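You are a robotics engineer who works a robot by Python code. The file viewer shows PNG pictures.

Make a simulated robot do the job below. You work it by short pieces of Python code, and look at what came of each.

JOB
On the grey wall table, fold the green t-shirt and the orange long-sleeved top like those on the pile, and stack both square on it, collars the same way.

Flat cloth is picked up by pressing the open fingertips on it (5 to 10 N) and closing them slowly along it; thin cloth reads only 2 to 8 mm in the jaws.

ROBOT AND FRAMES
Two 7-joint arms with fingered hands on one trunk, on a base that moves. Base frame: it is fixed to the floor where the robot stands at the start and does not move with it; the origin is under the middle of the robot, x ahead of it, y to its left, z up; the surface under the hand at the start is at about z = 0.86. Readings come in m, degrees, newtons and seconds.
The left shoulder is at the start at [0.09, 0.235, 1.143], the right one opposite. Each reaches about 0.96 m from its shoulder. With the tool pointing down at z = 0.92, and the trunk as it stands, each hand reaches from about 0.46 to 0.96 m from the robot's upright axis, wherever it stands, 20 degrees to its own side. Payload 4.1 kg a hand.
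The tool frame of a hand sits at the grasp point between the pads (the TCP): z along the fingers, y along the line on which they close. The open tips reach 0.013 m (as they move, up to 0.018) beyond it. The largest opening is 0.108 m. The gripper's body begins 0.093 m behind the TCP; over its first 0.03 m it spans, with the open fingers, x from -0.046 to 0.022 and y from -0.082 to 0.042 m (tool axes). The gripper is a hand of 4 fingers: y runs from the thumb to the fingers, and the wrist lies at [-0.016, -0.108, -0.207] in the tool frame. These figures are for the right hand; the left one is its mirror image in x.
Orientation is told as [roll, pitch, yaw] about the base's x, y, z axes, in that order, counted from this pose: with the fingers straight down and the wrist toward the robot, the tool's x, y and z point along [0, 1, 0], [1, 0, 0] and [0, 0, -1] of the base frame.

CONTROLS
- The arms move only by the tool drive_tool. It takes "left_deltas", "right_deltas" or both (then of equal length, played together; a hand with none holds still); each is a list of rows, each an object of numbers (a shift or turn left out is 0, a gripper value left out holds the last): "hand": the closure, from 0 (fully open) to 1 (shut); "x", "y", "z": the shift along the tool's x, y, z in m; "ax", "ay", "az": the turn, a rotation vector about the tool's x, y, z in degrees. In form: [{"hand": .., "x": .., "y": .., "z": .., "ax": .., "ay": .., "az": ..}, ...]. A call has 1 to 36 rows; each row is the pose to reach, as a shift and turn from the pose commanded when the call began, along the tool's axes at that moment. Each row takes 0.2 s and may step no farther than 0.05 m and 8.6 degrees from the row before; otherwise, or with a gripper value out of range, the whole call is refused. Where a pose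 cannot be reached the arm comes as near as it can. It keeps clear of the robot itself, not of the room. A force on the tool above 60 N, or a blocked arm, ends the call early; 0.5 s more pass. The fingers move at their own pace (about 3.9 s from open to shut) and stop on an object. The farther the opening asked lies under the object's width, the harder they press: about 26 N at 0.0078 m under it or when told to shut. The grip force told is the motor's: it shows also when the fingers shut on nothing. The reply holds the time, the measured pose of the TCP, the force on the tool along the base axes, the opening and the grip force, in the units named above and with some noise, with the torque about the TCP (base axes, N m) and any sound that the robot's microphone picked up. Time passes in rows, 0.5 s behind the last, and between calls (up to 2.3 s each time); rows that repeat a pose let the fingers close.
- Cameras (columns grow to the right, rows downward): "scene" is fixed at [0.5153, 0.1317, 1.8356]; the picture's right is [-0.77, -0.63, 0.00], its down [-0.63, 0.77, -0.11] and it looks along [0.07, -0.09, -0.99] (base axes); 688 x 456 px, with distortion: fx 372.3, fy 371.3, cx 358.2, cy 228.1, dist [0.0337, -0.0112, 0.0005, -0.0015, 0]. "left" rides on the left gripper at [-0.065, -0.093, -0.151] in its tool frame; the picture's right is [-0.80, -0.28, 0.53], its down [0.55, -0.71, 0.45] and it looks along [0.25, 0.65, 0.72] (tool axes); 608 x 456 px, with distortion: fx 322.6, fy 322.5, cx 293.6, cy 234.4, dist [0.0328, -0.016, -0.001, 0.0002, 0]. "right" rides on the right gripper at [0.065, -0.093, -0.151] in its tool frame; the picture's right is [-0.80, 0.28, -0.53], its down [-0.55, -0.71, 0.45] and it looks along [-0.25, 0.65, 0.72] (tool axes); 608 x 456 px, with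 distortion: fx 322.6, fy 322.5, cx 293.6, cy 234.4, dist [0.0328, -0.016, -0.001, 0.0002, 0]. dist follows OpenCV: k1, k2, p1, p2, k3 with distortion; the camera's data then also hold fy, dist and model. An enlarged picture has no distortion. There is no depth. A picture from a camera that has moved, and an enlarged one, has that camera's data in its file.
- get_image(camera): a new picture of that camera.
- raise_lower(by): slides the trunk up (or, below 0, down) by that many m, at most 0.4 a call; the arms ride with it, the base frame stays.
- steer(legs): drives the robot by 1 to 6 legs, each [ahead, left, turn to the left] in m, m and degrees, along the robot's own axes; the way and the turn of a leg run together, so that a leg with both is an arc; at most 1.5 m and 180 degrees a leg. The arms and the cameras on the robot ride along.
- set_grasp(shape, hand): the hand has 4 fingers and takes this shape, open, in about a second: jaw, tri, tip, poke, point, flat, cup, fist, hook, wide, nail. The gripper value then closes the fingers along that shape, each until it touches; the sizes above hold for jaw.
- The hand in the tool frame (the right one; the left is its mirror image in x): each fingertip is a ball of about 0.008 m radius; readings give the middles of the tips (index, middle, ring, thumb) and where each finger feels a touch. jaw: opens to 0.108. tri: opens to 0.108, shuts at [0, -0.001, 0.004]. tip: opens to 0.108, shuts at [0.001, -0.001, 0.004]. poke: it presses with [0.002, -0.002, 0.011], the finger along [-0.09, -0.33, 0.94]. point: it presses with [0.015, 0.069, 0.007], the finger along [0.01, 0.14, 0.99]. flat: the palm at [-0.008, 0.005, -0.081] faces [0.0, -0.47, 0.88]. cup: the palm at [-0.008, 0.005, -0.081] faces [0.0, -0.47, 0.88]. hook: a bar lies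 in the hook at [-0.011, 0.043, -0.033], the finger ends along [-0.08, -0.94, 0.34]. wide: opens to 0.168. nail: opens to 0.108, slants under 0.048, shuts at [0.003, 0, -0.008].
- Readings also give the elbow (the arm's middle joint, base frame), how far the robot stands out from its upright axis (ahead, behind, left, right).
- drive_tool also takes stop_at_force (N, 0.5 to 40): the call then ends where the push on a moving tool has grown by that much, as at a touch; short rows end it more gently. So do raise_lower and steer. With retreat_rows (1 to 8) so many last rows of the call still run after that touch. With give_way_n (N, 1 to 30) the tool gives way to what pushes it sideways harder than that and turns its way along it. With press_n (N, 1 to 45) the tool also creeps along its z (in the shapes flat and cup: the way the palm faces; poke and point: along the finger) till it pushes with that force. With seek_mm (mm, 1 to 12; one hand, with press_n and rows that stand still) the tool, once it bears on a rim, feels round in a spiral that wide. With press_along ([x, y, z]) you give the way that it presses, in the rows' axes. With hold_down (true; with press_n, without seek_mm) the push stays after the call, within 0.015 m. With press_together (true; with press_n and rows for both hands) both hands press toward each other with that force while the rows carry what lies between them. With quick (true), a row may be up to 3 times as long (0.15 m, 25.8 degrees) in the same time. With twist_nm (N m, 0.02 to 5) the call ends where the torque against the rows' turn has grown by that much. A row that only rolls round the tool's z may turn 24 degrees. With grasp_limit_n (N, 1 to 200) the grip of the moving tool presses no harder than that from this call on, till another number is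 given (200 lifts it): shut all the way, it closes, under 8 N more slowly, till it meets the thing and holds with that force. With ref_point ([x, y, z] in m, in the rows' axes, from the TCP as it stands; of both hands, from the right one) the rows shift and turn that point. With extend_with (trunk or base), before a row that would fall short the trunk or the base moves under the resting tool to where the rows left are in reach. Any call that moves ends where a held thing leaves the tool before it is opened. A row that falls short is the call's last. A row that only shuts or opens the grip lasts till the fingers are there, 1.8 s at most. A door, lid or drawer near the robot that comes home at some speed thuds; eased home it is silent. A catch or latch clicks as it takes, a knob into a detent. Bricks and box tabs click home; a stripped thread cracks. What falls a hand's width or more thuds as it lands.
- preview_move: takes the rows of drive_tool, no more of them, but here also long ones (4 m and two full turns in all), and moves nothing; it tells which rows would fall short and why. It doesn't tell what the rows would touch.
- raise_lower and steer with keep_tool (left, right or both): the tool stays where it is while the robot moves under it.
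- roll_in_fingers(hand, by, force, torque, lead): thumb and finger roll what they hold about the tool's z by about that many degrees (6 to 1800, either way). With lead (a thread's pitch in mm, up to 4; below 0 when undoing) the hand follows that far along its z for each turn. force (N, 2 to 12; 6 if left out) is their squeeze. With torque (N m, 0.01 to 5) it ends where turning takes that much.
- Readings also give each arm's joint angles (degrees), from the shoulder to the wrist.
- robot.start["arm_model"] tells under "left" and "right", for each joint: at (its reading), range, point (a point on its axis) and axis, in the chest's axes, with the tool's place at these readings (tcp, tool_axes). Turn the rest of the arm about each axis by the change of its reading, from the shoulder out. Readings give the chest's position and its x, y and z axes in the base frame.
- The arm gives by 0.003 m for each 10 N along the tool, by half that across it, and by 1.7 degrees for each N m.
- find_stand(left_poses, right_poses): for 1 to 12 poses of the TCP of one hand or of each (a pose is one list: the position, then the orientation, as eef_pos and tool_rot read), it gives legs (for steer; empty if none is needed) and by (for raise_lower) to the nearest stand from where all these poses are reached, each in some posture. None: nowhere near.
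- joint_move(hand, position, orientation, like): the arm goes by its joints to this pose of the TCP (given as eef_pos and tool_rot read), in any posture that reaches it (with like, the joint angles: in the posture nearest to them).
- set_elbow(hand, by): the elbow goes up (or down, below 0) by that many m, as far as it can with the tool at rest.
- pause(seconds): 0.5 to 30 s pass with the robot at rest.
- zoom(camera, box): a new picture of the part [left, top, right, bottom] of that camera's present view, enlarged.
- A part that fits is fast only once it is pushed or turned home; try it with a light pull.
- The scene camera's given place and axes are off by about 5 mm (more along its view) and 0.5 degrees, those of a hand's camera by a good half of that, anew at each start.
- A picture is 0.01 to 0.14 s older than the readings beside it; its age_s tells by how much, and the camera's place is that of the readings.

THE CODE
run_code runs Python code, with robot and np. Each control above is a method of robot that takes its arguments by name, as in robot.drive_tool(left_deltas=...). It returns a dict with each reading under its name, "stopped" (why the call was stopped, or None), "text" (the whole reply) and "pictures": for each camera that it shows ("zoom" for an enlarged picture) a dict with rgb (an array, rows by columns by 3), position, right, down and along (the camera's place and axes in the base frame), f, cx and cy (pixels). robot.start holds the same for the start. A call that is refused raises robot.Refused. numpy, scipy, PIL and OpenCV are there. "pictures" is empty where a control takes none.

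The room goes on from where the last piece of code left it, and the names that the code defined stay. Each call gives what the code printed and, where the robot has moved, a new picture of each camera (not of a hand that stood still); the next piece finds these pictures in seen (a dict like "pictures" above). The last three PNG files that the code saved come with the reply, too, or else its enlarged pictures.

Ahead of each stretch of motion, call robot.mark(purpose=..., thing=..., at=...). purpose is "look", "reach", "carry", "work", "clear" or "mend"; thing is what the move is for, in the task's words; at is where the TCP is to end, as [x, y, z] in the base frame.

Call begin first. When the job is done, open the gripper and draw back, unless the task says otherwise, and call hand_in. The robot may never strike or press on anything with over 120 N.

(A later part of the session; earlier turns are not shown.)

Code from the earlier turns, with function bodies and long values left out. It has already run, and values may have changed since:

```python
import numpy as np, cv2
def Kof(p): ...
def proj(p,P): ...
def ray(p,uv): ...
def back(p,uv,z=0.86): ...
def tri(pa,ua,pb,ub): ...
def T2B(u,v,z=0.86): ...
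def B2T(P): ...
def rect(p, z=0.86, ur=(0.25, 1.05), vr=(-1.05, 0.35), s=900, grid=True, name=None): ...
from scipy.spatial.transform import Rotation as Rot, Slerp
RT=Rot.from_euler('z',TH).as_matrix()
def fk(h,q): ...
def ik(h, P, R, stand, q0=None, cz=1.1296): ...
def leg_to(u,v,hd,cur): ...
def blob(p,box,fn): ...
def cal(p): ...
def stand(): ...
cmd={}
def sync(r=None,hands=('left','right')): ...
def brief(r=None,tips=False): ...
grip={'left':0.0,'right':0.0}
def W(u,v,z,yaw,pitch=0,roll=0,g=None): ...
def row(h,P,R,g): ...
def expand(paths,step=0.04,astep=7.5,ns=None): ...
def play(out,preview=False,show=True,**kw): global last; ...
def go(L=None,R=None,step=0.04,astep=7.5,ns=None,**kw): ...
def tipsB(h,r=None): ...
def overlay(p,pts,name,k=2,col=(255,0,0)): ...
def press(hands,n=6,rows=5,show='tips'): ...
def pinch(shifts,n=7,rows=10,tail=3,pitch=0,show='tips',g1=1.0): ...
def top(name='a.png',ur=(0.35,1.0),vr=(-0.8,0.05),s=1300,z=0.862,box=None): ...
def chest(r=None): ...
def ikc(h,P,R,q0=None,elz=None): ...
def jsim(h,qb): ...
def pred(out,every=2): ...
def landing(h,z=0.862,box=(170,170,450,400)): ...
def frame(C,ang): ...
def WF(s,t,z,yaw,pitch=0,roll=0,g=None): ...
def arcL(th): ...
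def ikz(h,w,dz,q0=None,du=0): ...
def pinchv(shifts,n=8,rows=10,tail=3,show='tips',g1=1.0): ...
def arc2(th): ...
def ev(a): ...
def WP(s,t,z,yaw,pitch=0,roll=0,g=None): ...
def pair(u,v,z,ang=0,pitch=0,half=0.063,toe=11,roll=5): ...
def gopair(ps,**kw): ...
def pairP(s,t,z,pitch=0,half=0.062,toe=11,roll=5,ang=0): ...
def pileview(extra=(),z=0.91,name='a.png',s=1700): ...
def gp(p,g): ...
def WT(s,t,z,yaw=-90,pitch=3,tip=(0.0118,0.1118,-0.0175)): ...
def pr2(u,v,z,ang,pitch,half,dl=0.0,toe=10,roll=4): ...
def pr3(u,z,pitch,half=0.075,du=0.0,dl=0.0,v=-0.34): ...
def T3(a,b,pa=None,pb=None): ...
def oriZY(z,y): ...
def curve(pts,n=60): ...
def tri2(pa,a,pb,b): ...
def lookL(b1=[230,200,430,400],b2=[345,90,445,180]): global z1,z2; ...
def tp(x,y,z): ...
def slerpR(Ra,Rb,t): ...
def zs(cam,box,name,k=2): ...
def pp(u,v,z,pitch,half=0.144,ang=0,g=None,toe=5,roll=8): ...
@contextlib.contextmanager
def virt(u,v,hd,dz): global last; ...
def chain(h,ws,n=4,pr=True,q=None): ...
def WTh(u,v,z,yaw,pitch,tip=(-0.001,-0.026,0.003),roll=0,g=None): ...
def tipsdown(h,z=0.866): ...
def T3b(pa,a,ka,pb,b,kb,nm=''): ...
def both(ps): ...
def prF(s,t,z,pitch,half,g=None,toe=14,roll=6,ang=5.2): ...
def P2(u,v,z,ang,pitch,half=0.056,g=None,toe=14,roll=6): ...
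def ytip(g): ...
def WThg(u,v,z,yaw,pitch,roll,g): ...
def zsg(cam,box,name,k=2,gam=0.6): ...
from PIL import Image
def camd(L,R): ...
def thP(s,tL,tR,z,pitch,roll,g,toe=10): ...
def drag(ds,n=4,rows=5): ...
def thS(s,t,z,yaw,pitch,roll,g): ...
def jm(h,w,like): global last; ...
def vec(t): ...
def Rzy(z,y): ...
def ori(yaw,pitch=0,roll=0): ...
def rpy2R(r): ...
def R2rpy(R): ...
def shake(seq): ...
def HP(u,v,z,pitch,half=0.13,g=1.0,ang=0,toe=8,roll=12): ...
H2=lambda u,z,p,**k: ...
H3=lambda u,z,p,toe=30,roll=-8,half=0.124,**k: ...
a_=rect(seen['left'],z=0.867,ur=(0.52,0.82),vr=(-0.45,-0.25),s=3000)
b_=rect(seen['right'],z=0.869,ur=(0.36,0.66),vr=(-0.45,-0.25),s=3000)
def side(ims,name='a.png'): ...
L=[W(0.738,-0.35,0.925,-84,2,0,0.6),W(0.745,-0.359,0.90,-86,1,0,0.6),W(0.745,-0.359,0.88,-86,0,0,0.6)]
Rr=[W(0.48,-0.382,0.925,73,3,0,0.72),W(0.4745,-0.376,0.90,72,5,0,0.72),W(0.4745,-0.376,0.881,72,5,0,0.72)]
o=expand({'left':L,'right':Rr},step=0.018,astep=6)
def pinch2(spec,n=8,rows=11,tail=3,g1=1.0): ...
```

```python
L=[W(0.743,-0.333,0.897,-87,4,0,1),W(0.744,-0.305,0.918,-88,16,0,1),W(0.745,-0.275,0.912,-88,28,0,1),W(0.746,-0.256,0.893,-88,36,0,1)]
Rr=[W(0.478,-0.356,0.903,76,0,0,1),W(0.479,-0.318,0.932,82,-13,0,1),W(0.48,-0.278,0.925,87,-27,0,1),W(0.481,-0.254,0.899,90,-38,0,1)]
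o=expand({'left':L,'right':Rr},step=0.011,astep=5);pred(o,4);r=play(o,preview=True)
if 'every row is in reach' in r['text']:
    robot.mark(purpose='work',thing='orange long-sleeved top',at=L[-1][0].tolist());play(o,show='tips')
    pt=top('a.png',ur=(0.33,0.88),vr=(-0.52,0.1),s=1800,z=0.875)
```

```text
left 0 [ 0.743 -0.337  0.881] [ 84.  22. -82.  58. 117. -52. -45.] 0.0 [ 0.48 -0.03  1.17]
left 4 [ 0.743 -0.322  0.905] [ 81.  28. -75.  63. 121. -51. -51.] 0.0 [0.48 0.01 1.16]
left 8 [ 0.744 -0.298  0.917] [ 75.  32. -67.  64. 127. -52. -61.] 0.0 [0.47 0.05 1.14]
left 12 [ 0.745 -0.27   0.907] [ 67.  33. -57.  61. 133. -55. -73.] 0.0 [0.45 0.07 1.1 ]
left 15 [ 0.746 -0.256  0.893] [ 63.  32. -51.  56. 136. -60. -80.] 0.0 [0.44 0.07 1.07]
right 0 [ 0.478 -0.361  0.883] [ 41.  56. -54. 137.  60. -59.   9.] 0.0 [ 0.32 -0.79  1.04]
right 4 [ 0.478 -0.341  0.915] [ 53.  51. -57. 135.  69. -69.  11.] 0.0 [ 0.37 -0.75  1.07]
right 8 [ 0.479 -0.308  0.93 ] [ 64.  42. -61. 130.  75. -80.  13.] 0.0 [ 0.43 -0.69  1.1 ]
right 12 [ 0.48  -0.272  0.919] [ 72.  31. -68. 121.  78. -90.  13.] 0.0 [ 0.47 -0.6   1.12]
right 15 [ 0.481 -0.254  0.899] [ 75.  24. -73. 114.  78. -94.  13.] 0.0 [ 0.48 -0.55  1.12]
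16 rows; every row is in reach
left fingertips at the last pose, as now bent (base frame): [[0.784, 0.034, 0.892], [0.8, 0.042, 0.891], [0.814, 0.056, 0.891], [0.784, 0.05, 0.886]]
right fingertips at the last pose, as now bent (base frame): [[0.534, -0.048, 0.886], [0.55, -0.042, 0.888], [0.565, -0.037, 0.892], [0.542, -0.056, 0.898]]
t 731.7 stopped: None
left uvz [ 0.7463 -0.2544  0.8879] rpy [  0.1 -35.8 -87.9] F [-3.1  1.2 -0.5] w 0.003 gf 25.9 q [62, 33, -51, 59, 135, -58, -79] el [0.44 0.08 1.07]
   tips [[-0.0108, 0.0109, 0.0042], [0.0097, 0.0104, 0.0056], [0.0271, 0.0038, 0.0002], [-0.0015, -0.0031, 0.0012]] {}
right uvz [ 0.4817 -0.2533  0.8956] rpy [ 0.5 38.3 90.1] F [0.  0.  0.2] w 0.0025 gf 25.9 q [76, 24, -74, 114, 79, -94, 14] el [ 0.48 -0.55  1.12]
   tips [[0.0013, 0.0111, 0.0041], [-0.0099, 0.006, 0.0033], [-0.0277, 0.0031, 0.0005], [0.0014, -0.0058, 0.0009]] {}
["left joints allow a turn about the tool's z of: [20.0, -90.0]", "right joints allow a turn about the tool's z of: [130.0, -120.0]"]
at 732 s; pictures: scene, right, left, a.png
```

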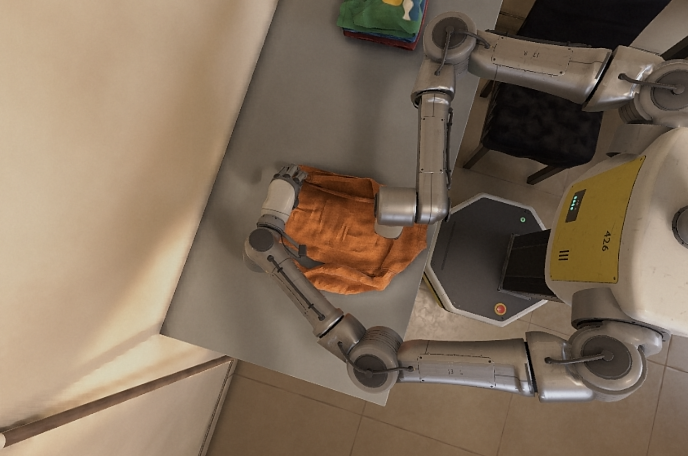

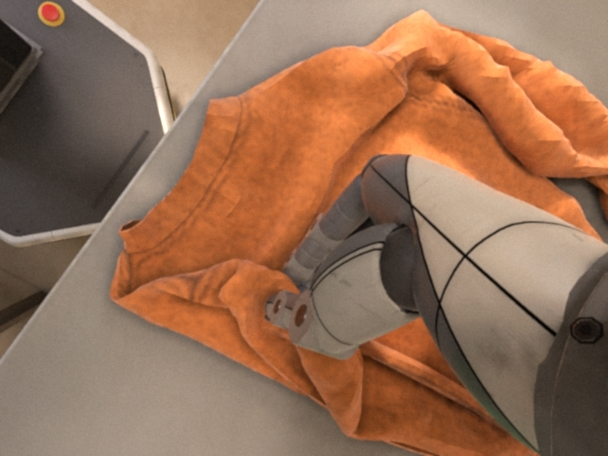

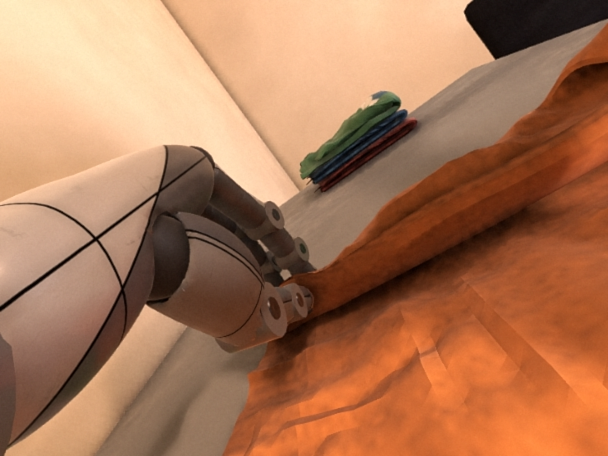

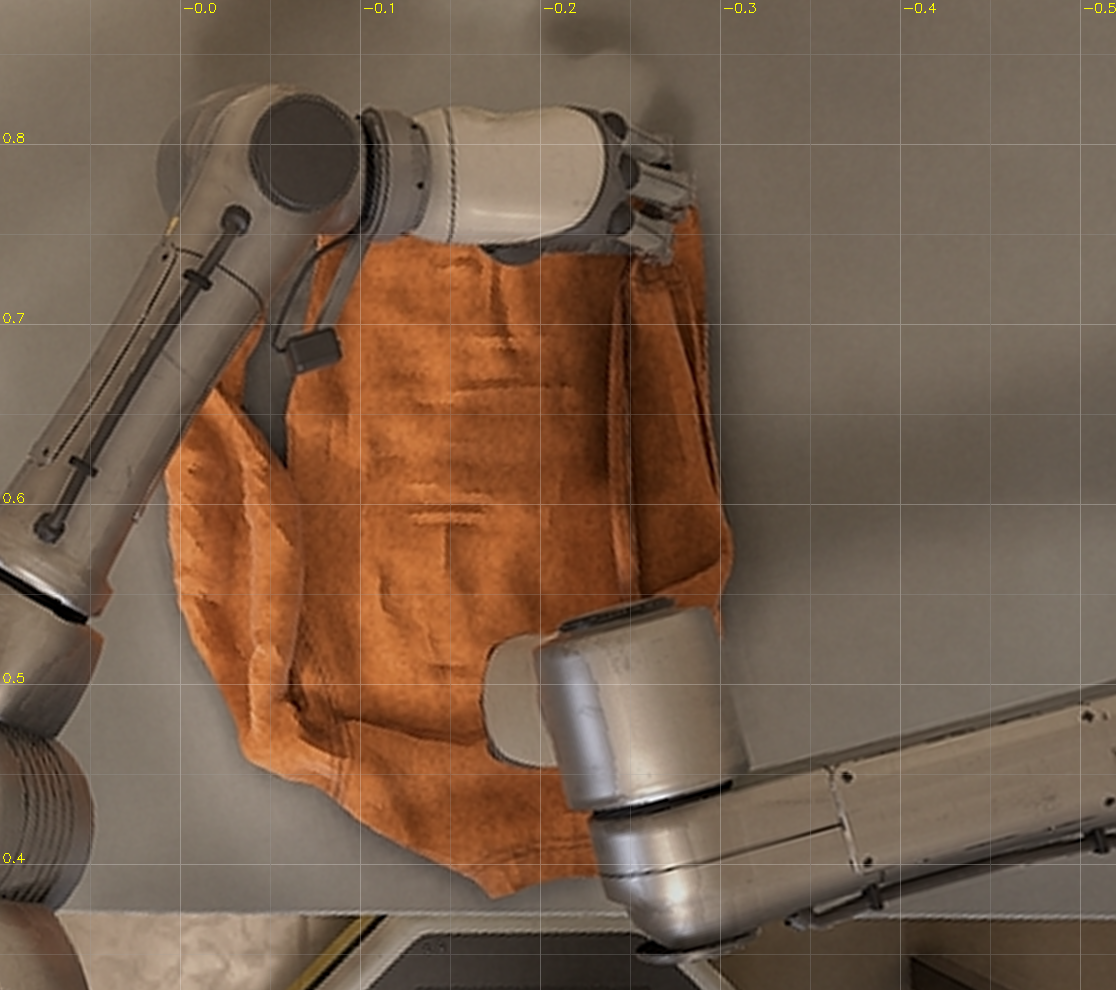

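```python
za=zs('right',[90,200,560,456],'a.png',2);zb=zs('left',[230,40,608,380],'b.png',1.8);zc=zs('scene',[270,140,410,230],'c.png',1.8)
```

```text
at 732 s; pictures: a.png, b.png, c.png
```

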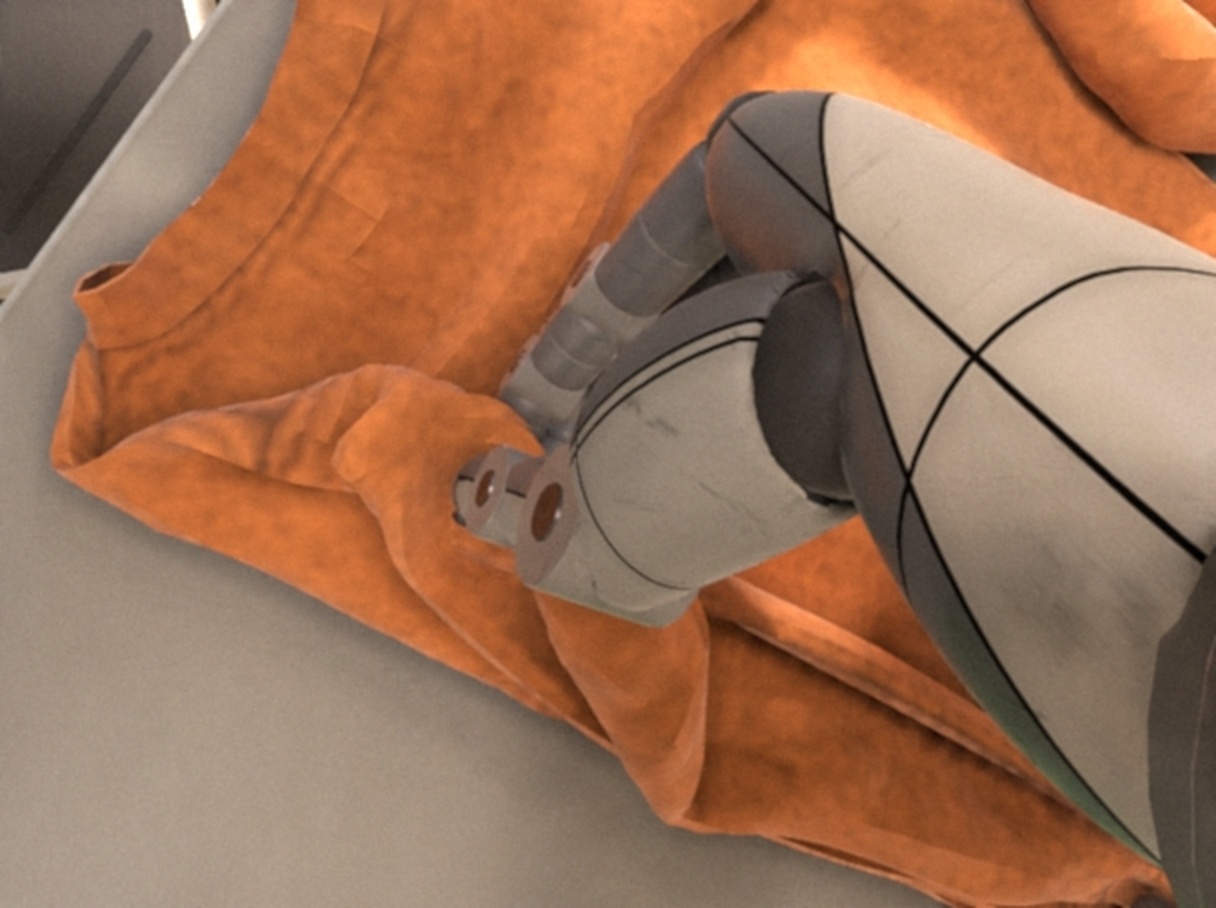

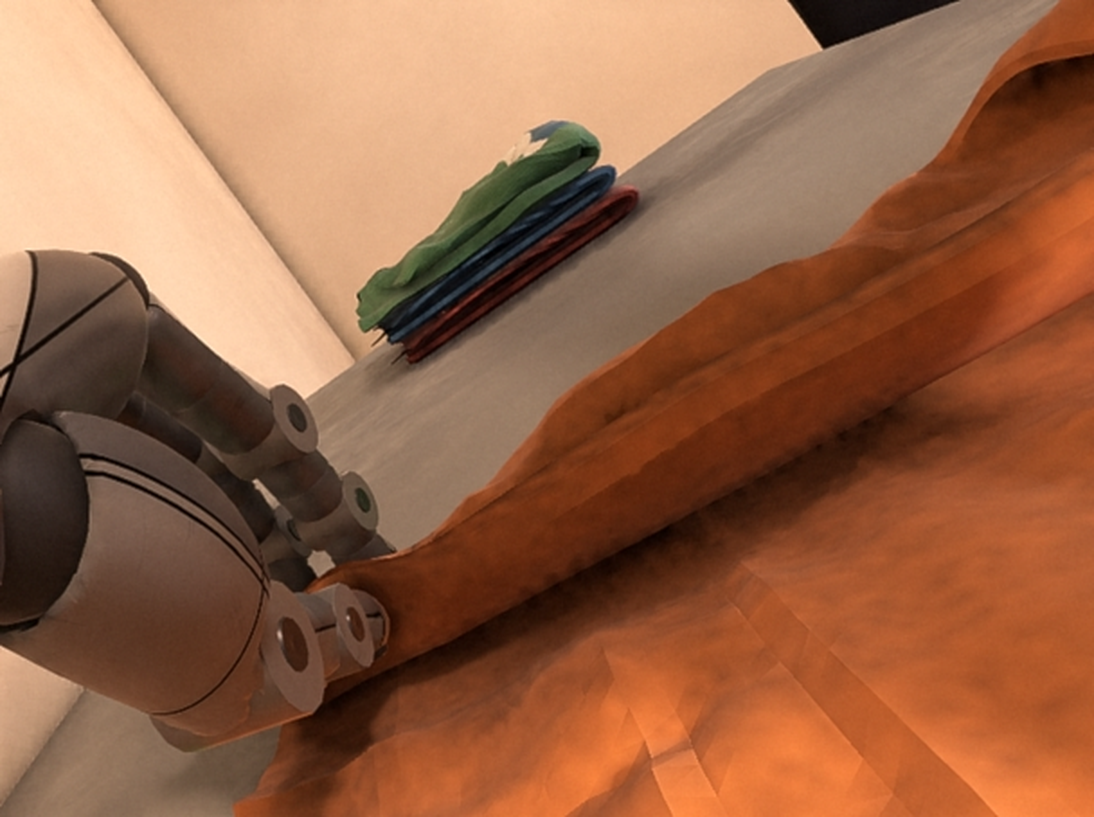

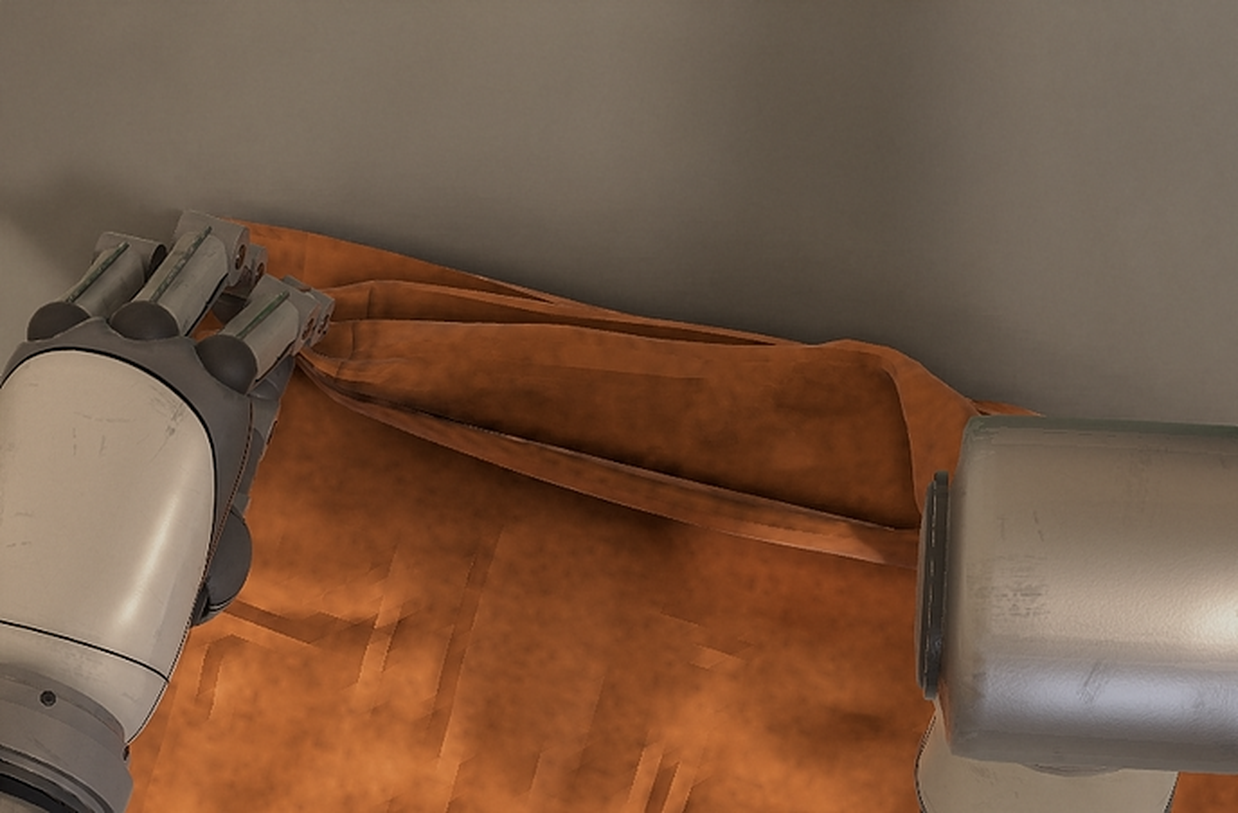

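```python
Pe,e=tri(za,np.array((685,822))/2,cal(zc),np.array((865,345))/1.8);print(B2T(Pe),e)
Rr=[WThg(0.481,-0.257,0.894,90,-22,0,0.82),WThg(0.481,-0.252,0.889,90,-6,0,0.6),WThg(0.481,-0.246,0.887,90,6,0,0.58),WThg(0.485,-0.25,0.93,90,6,0,0.58),W(0.54,-0.29,0.965,85,5,0,0.62)]
o=expand({'right':Rr},step=0.015,astep=5,ns=[4,4,3,2,0]);pred(o,4)
robot.mark(purpose='work',thing='orange long-sleeved top',at=Rr[-1][0].tolist())
play(o,show='tips')
pt=top('a.png',ur=(0.33,0.88),vr=(-0.52,0.1),s=1800,z=0.875)
```

```text
[[ 0.57706245 -0.30704112  0.88127452]] 0.006083444740131667
right 0 [ 0.481 -0.25   0.897] [ 74.  26. -72. 116.  77. -91.  13.] 0.0 [ 0.48 -0.57  1.11]
right 4 [ 0.481 -0.235  0.89 ] [ 66.  31. -68. 121.  71. -79.   9.] 0.0 [ 0.46 -0.61  1.08]
right 8 [ 0.481 -0.22   0.89 ] [ 58.  34. -63. 124.  67. -67.   4.] 0.0 [ 0.43 -0.65  1.04]
right 12 [ 0.484 -0.218  0.922] [ 55.  37. -58. 127.  70. -62.   2.] 0.0 [ 0.42 -0.67  1.04]
right 16 [ 0.509 -0.25   0.949] [ 57.  42. -54. 126.  76. -63.   0.] 0.0 [ 0.41 -0.69  1.06]
right 20 [ 0.54  -0.29   0.965] [ 58.  46. -51. 124.  81. -64.  -3.] 0.0 [ 0.41 -0.72  1.08]
t 737.6 stopped: None
left uvz [ 0.7466 -0.2555  0.8882] rpy [  0.1 -35.8 -87.9] F [-2.6  0.5 -0.7] w 0.003 gf 25.6 q [62, 33, -51, 59, 135, -58, -79] el [0.44 0.08 1.07]
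   tips [[-0.0108, 0.0109, 0.0042], [0.0097, 0.0104, 0.0056], [0.0271, 0.0038, 0.0002], [-0.0015, -0.0031, 0.0012]] {}
right uvz [ 0.5402 -0.2901  0.9613] rpy [ 0.3 -4.7 84.9] F [ 0.5 -1.  -1.2] w 0.0403 gf 0.1 q [58, 47, -52, 124, 81, -63, -2] el [ 0.41 -0.72  1.08]
   tips [[0.0094, 0.0289, 0.0046], [-0.0098, 0.0276, 0.004], [-0.0272, 0.0289, -0.0003], [-0.0014, -0.0289, 0.0029]] {}
["right joints allow a turn about the tool's z of: [150.0, -190.0]"]
at 738 s; pictures: scene, right, a.png
```

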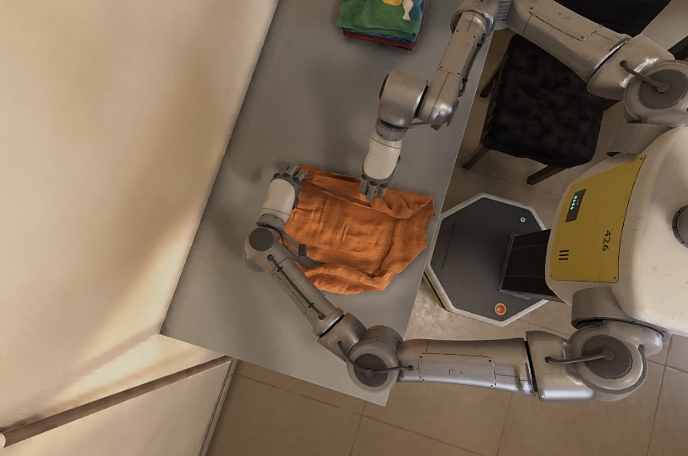

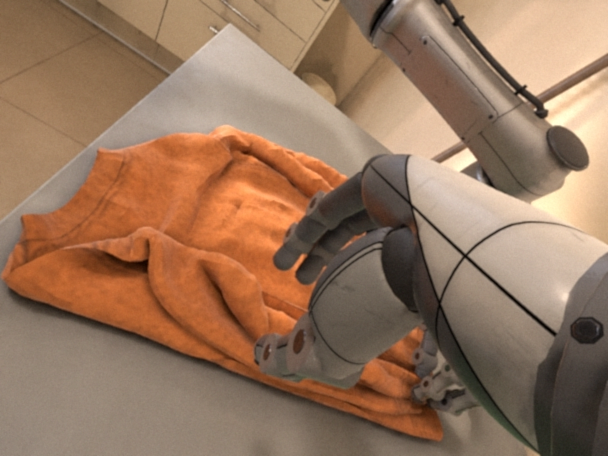

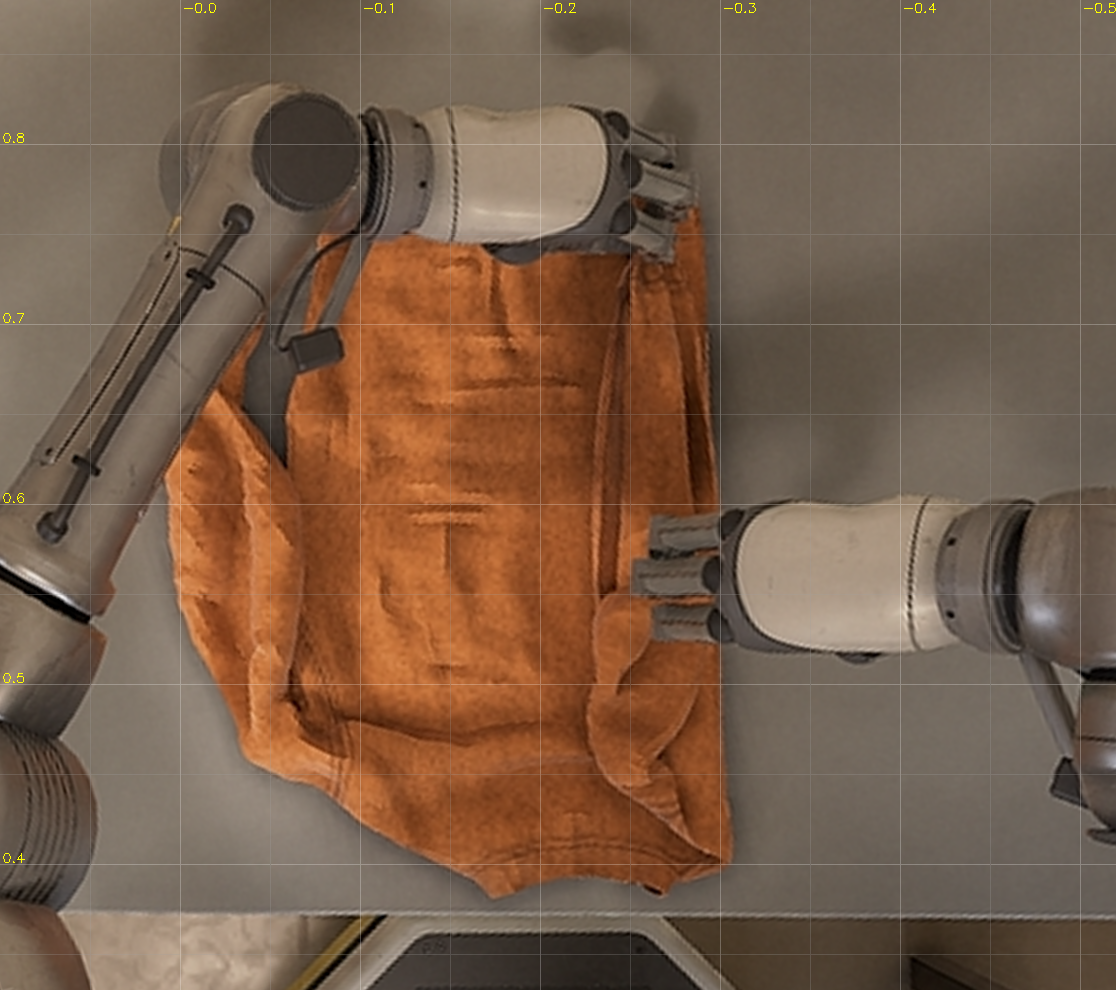

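```python
za=zs('right',[130,200,450,456],'a.png',2);zb=zs('left',[330,0,608,260],'b.png',1.8)
```

```text
at 738 s; pictures: a.png, b.png
```

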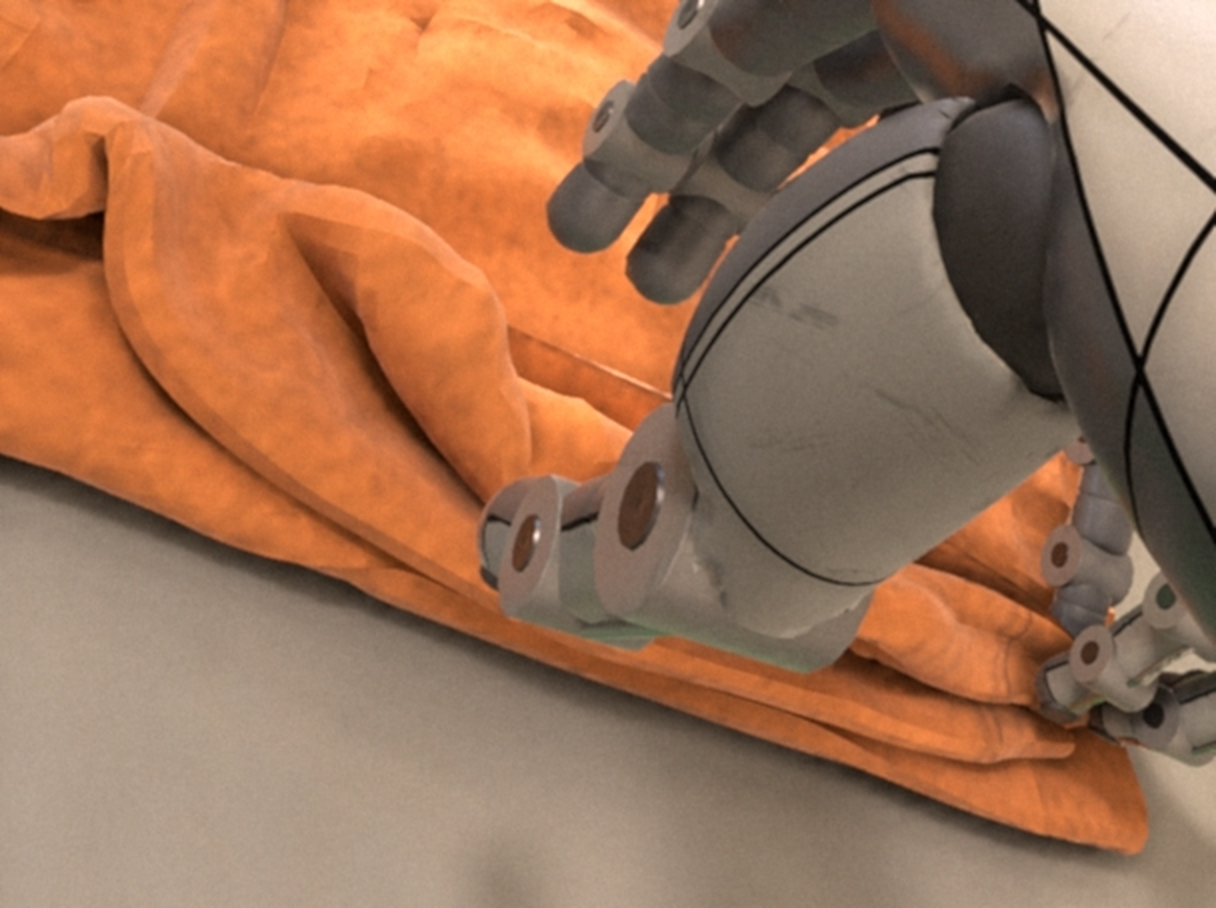

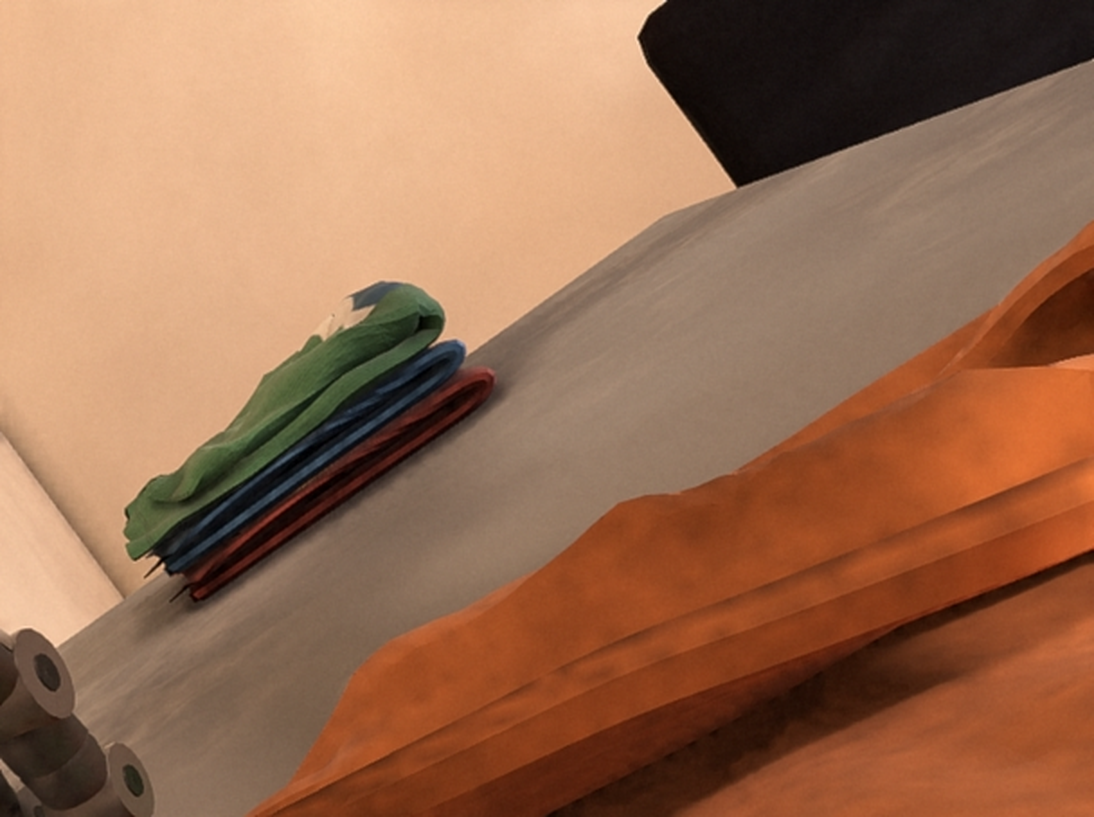

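```python
Rr=[WThg(0.58,-0.306,0.91,88,14,0,0.74),WThg(0.585,-0.303,0.883,88,17,0,0.74),WThg(0.585,-0.291,0.883,88,18,0,0.84),WThg(0.585,-0.281,0.884,88,20,0,1.0),WThg(0.585,-0.281,0.884,88,20,0,1.0)]
go(R=Rr,step=0.012,astep=5,ns=[0,3,3,4,3],show='tips')
za=zs('right',[130,200,450,456],'a.png',1.6);zb=zs('left',[330,0,608,260],'b.png',1.5)
```

```text
t 741.9 stopped: None
left uvz [ 0.7465 -0.2556  0.8882] rpy [  0.1 -35.8 -87.9] F [-2.8  0.5 -0.7] w 0.0028 gf 26.1 q [62, 33, -51, 59, 135, -58, -79] el [0.44 0.08 1.07]
   tips [[-0.0108, 0.0109, 0.0042], [0.0089, 0.0111, 0.005], [0.0271, 0.0038, 0.0002], [-0.0015, -0.0031, 0.0012]] {}
right uvz [ 0.5852 -0.2739  0.8858] rpy [  0.1 -19.7  88. ] F [ 1.3 -1.9  1.1] w 0.0052 gf 25.8 q [47, 42, -49, 111, 88, -50, -28] el [ 0.38 -0.71  1.01]
   tips [[0.0045, 0.0124, 0.0045], [-0.0108, 0.0079, 0.0029], [-0.0271, 0.0055, -0.0005], [0.0018, -0.0016, 0.0001]] {}
["right joints allow a turn about the tool's z of: [120.0, -170.0]"]
at 743 s; pictures: scene, right, a.png, b.png
```

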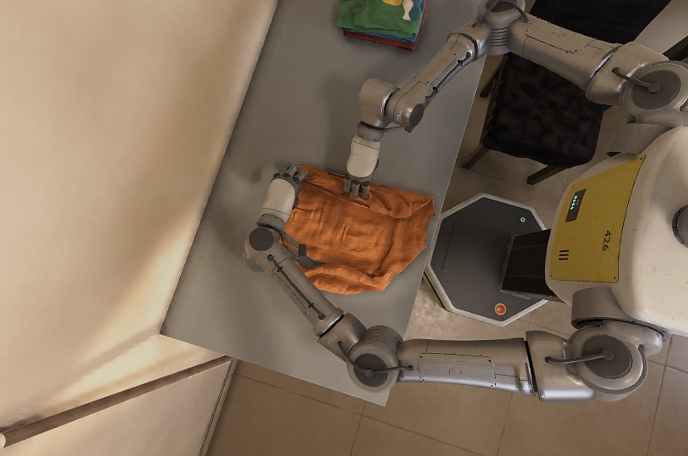

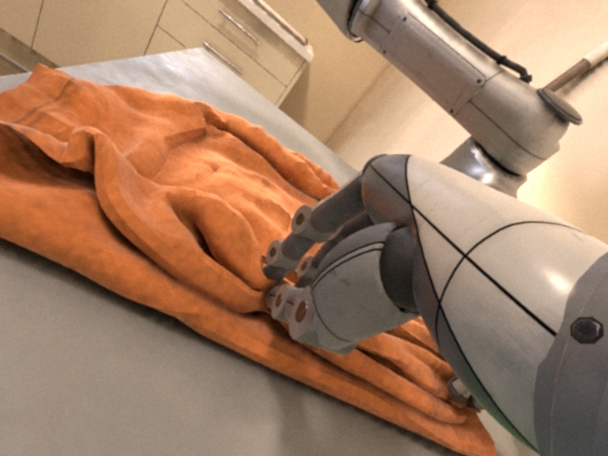

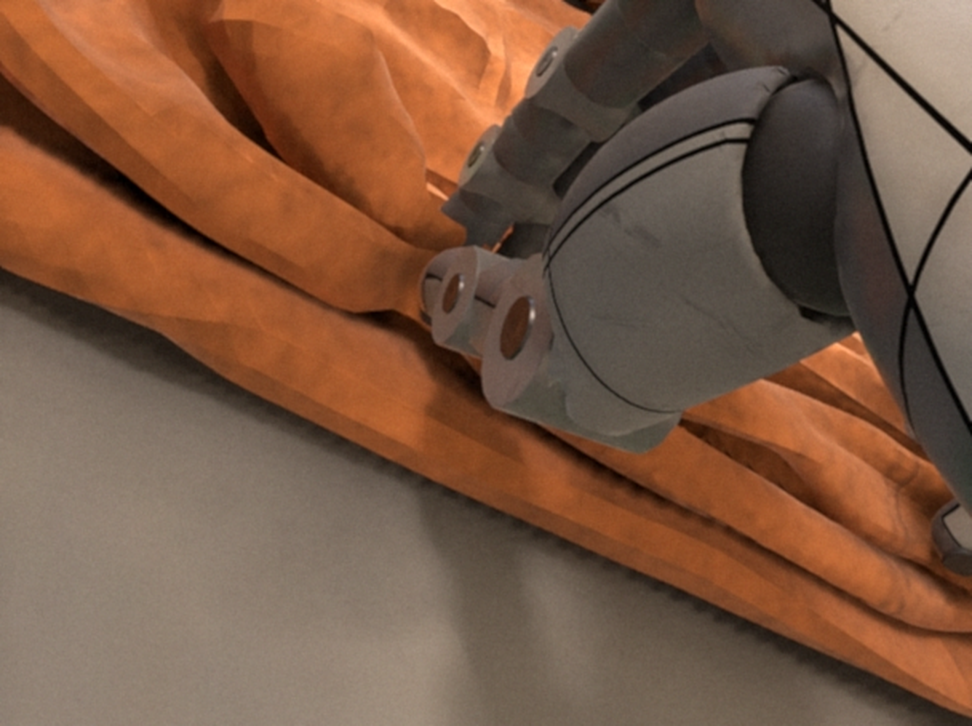

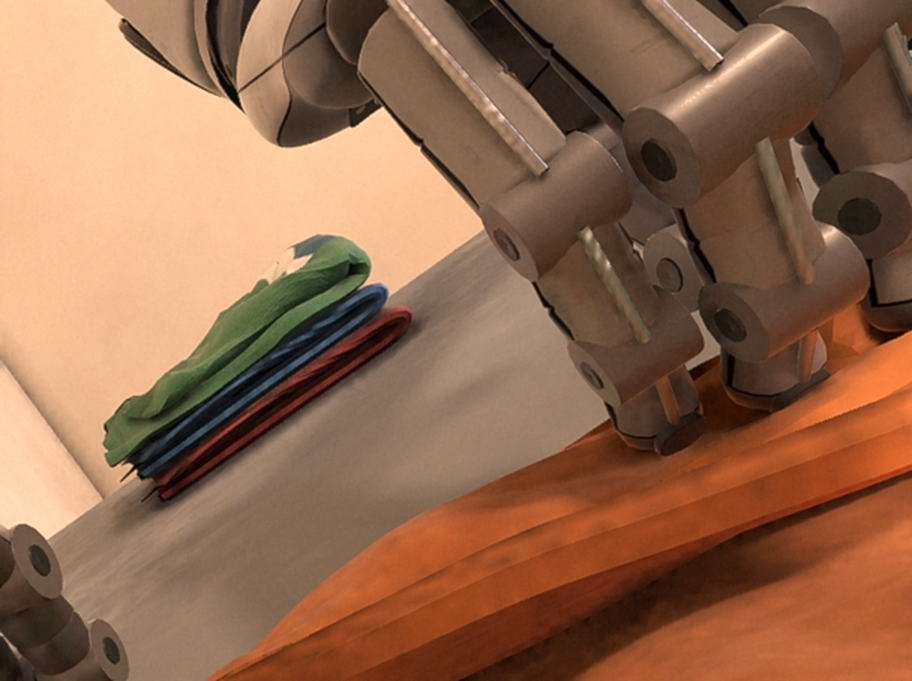

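```python
Rr=[W(0.585,-0.268,0.905,88,8,0,1),W(0.584,-0.243,0.916,88,-8,0,1),W(0.583,-0.217,0.905,88,-24,0,1),W(0.582,-0.208,0.894,88,-32,0,1)]
go(R=Rr,step=0.01,astep=5,show='tips')
pt=top('a.png',ur=(0.33,0.88),vr=(-0.52,0.1),s=1800,z=0.875)
```

```text
t 746.0 stopped: None
left uvz [ 0.7463 -0.2543  0.8882] rpy [  0.1 -35.8 -87.9] F [-4.3  1.8 -0.3] w 0.0028 gf 25.3 q [62, 33, -51, 59, 135, -58, -79] el [0.44 0.08 1.07]
   tips [[-0.0115, 0.01, 0.0045], [0.0089, 0.0111, 0.005], [0.0271, 0.0038, 0.0002], [-0.0015, -0.0031, 0.0012]] {}
right uvz [ 0.5823 -0.207   0.8898] rpy [ 0.2 32.3 88.1] F [ 1.4 -0.3  0.6] w 0.0 gf 26.3 q [78, 19, -72, 92, 79, -86, -1] el [ 0.48 -0.52  1.13]
   tips [[0.016, 0.0072, 0.0041], [-0.0112, 0.0086, 0.0033], [-0.027, 0.0033, -0.0004], [0.0029, -0.0004, -0.0002]] {}
["right joints allow a turn about the tool's z of: [140.0, -60.0]"]
at 746 s; pictures: scene, right, a.png
```

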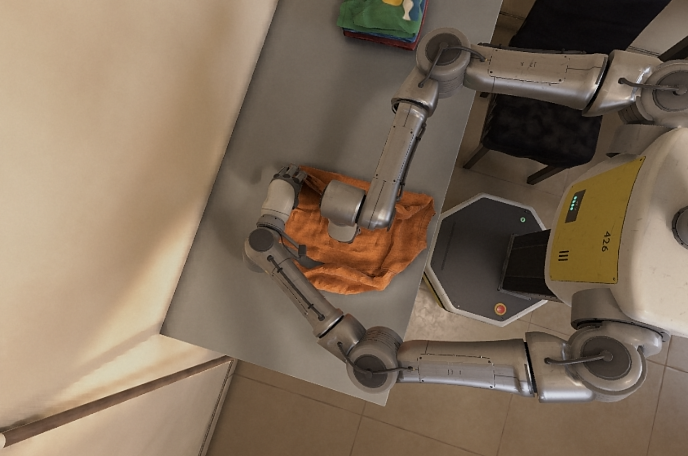

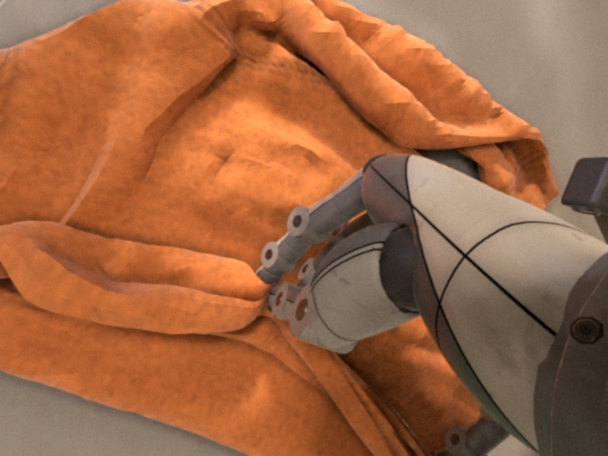

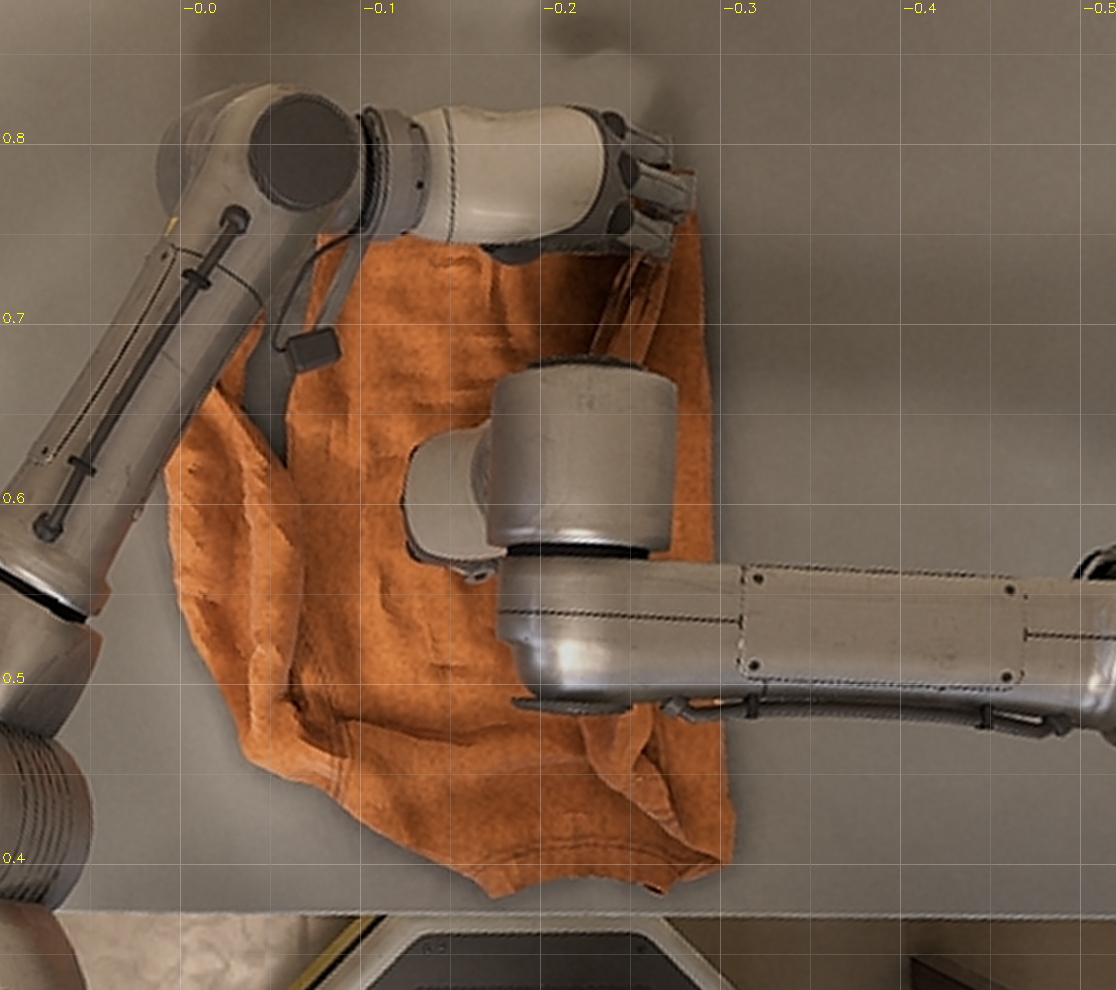

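```python
def WFg(u,v,z,yaw,pitch,roll,g):
    R_=ori(yaw,pitch,roll);return (T2B(u,v,z)-R_@np.array([0,ytip(g),0.004]),R_,g)
L=[WFg(0.746,-0.259,0.891,-88,20,0,0.82),WFg(0.746,-0.254,0.887,-88,4,0,0.6),WFg(0.746,-0.243,0.885,-88,-6,0,0.58),WFg(0.744,-0.243,0.93,-86,-4,0,0.58),W(0.69,-0.07,0.99,-70,0,0,0.6)]
Rr=[WThg(0.582,-0.211,0.892,88,-20,0,0.82),WThg(0.582,-0.208,0.887,88,-5,0,0.6),WThg(0.582,-0.203,0.886,88,5,0,0.58),WThg(0.58,-0.205,0.93,86,5,0,0.58),W(0.56,-0.32,0.99,70,5,0,0.6)]
print([round(camd(a,b),3) for a,b in zip(L,Rr)])
o=expand({'left':L,'right':Rr},step=0.03,astep=5,ns=[4,4,3,2,0]);pred(o,4)
robot.mark(purpose='clear',thing='orange long-sleeved top',at=L[-1][0].tolist())
play(o)
pt=top('a.png',ur=(0.33,0.88),vr=(-0.42,0.1),s=1800,z=0.875)
```

```text
[np.float64(0.211), np.float64(0.209), np.float64(0.214), np.float64(0.215), np.float64(0.415)]
left 0 [ 0.746 -0.252  0.892] [ 64.  34. -54.  60. 133. -57. -76.] 0.0 [0.45 0.08 1.08]
left 4 [ 0.745 -0.236  0.889] [ 71.  36. -65.  66. 124. -55. -63.] 0.0 [0.46 0.08 1.13]
left 8 [ 0.745 -0.22   0.89 ] [ 79.  36. -75.  68. 116. -57. -51.] 0.0 [0.47 0.07 1.16]
left 12 [ 0.742 -0.213  0.936] [ 84.  39. -78.  72. 114. -59. -43.] 0.0 [0.47 0.07 1.2 ]
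left 16 [ 0.707 -0.118  0.972] [ 83.  57. -78.  91. 113. -52. -32.] 0.0 [0.42 0.18 1.23]
left 18 [ 0.69 -0.07  0.99] [ 82.  65. -78.  97. 114. -50. -29.] 0.0 [0.38 0.22 1.25]
right 0 [ 0.582 -0.204  0.893] [ 77.  20. -71.  93.  79. -84.  -2.] 0.0 [ 0.48 -0.52  1.12]
right 4 [ 0.583 -0.189  0.888] [ 71.  23. -67.  98.  76. -75.  -3.] 0.0 [ 0.47 -0.56  1.1 ]
right 8 [ 0.583 -0.176  0.889] [ 64.  27. -62. 102.  74. -64.  -7.] 0.0 [ 0.45 -0.59  1.06]
right 12 [ 0.582 -0.175  0.936] [ 64.  29. -57. 107.  75. -62.  -4.] 0.0 [ 0.45 -0.61  1.07]
right 16 [ 0.567 -0.272  0.972] [ 59.  43. -51. 122.  72. -65.   8.] 0.0 [ 0.42 -0.7   1.08]
right 18 [ 0.56 -0.32  0.99] [ 56.  50. -48. 127.  73. -65.  12.] 0.0 [ 0.39 -0.74  1.09]
t 750.9 stopped: None
left uvz [ 0.6893 -0.0699  0.9864] rpy [  0.    0.4 -70.1] F [ 1.6 -0.9  0.4] w 0.0432 gf 0.0 q [85, 66, -83, 98, 116, -47, -30] el [0.38 0.22 1.26]
right uvz [ 0.5603 -0.3194  0.9864] rpy [ 0.2 -4.7 70. ] F [ 0.6 -1.   0.4] w 0.0433 gf 0.0 q [57, 51, -49, 128, 73, -64, 13] el [ 0.39 -0.75  1.1 ]
["left joints allow a turn about the tool's z of: [150.0, -180.0]", "right joints allow a turn about the tool's z of: [140.0, -200.0]"]
at 751 s; pictures: scene, right, left, a.png
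```

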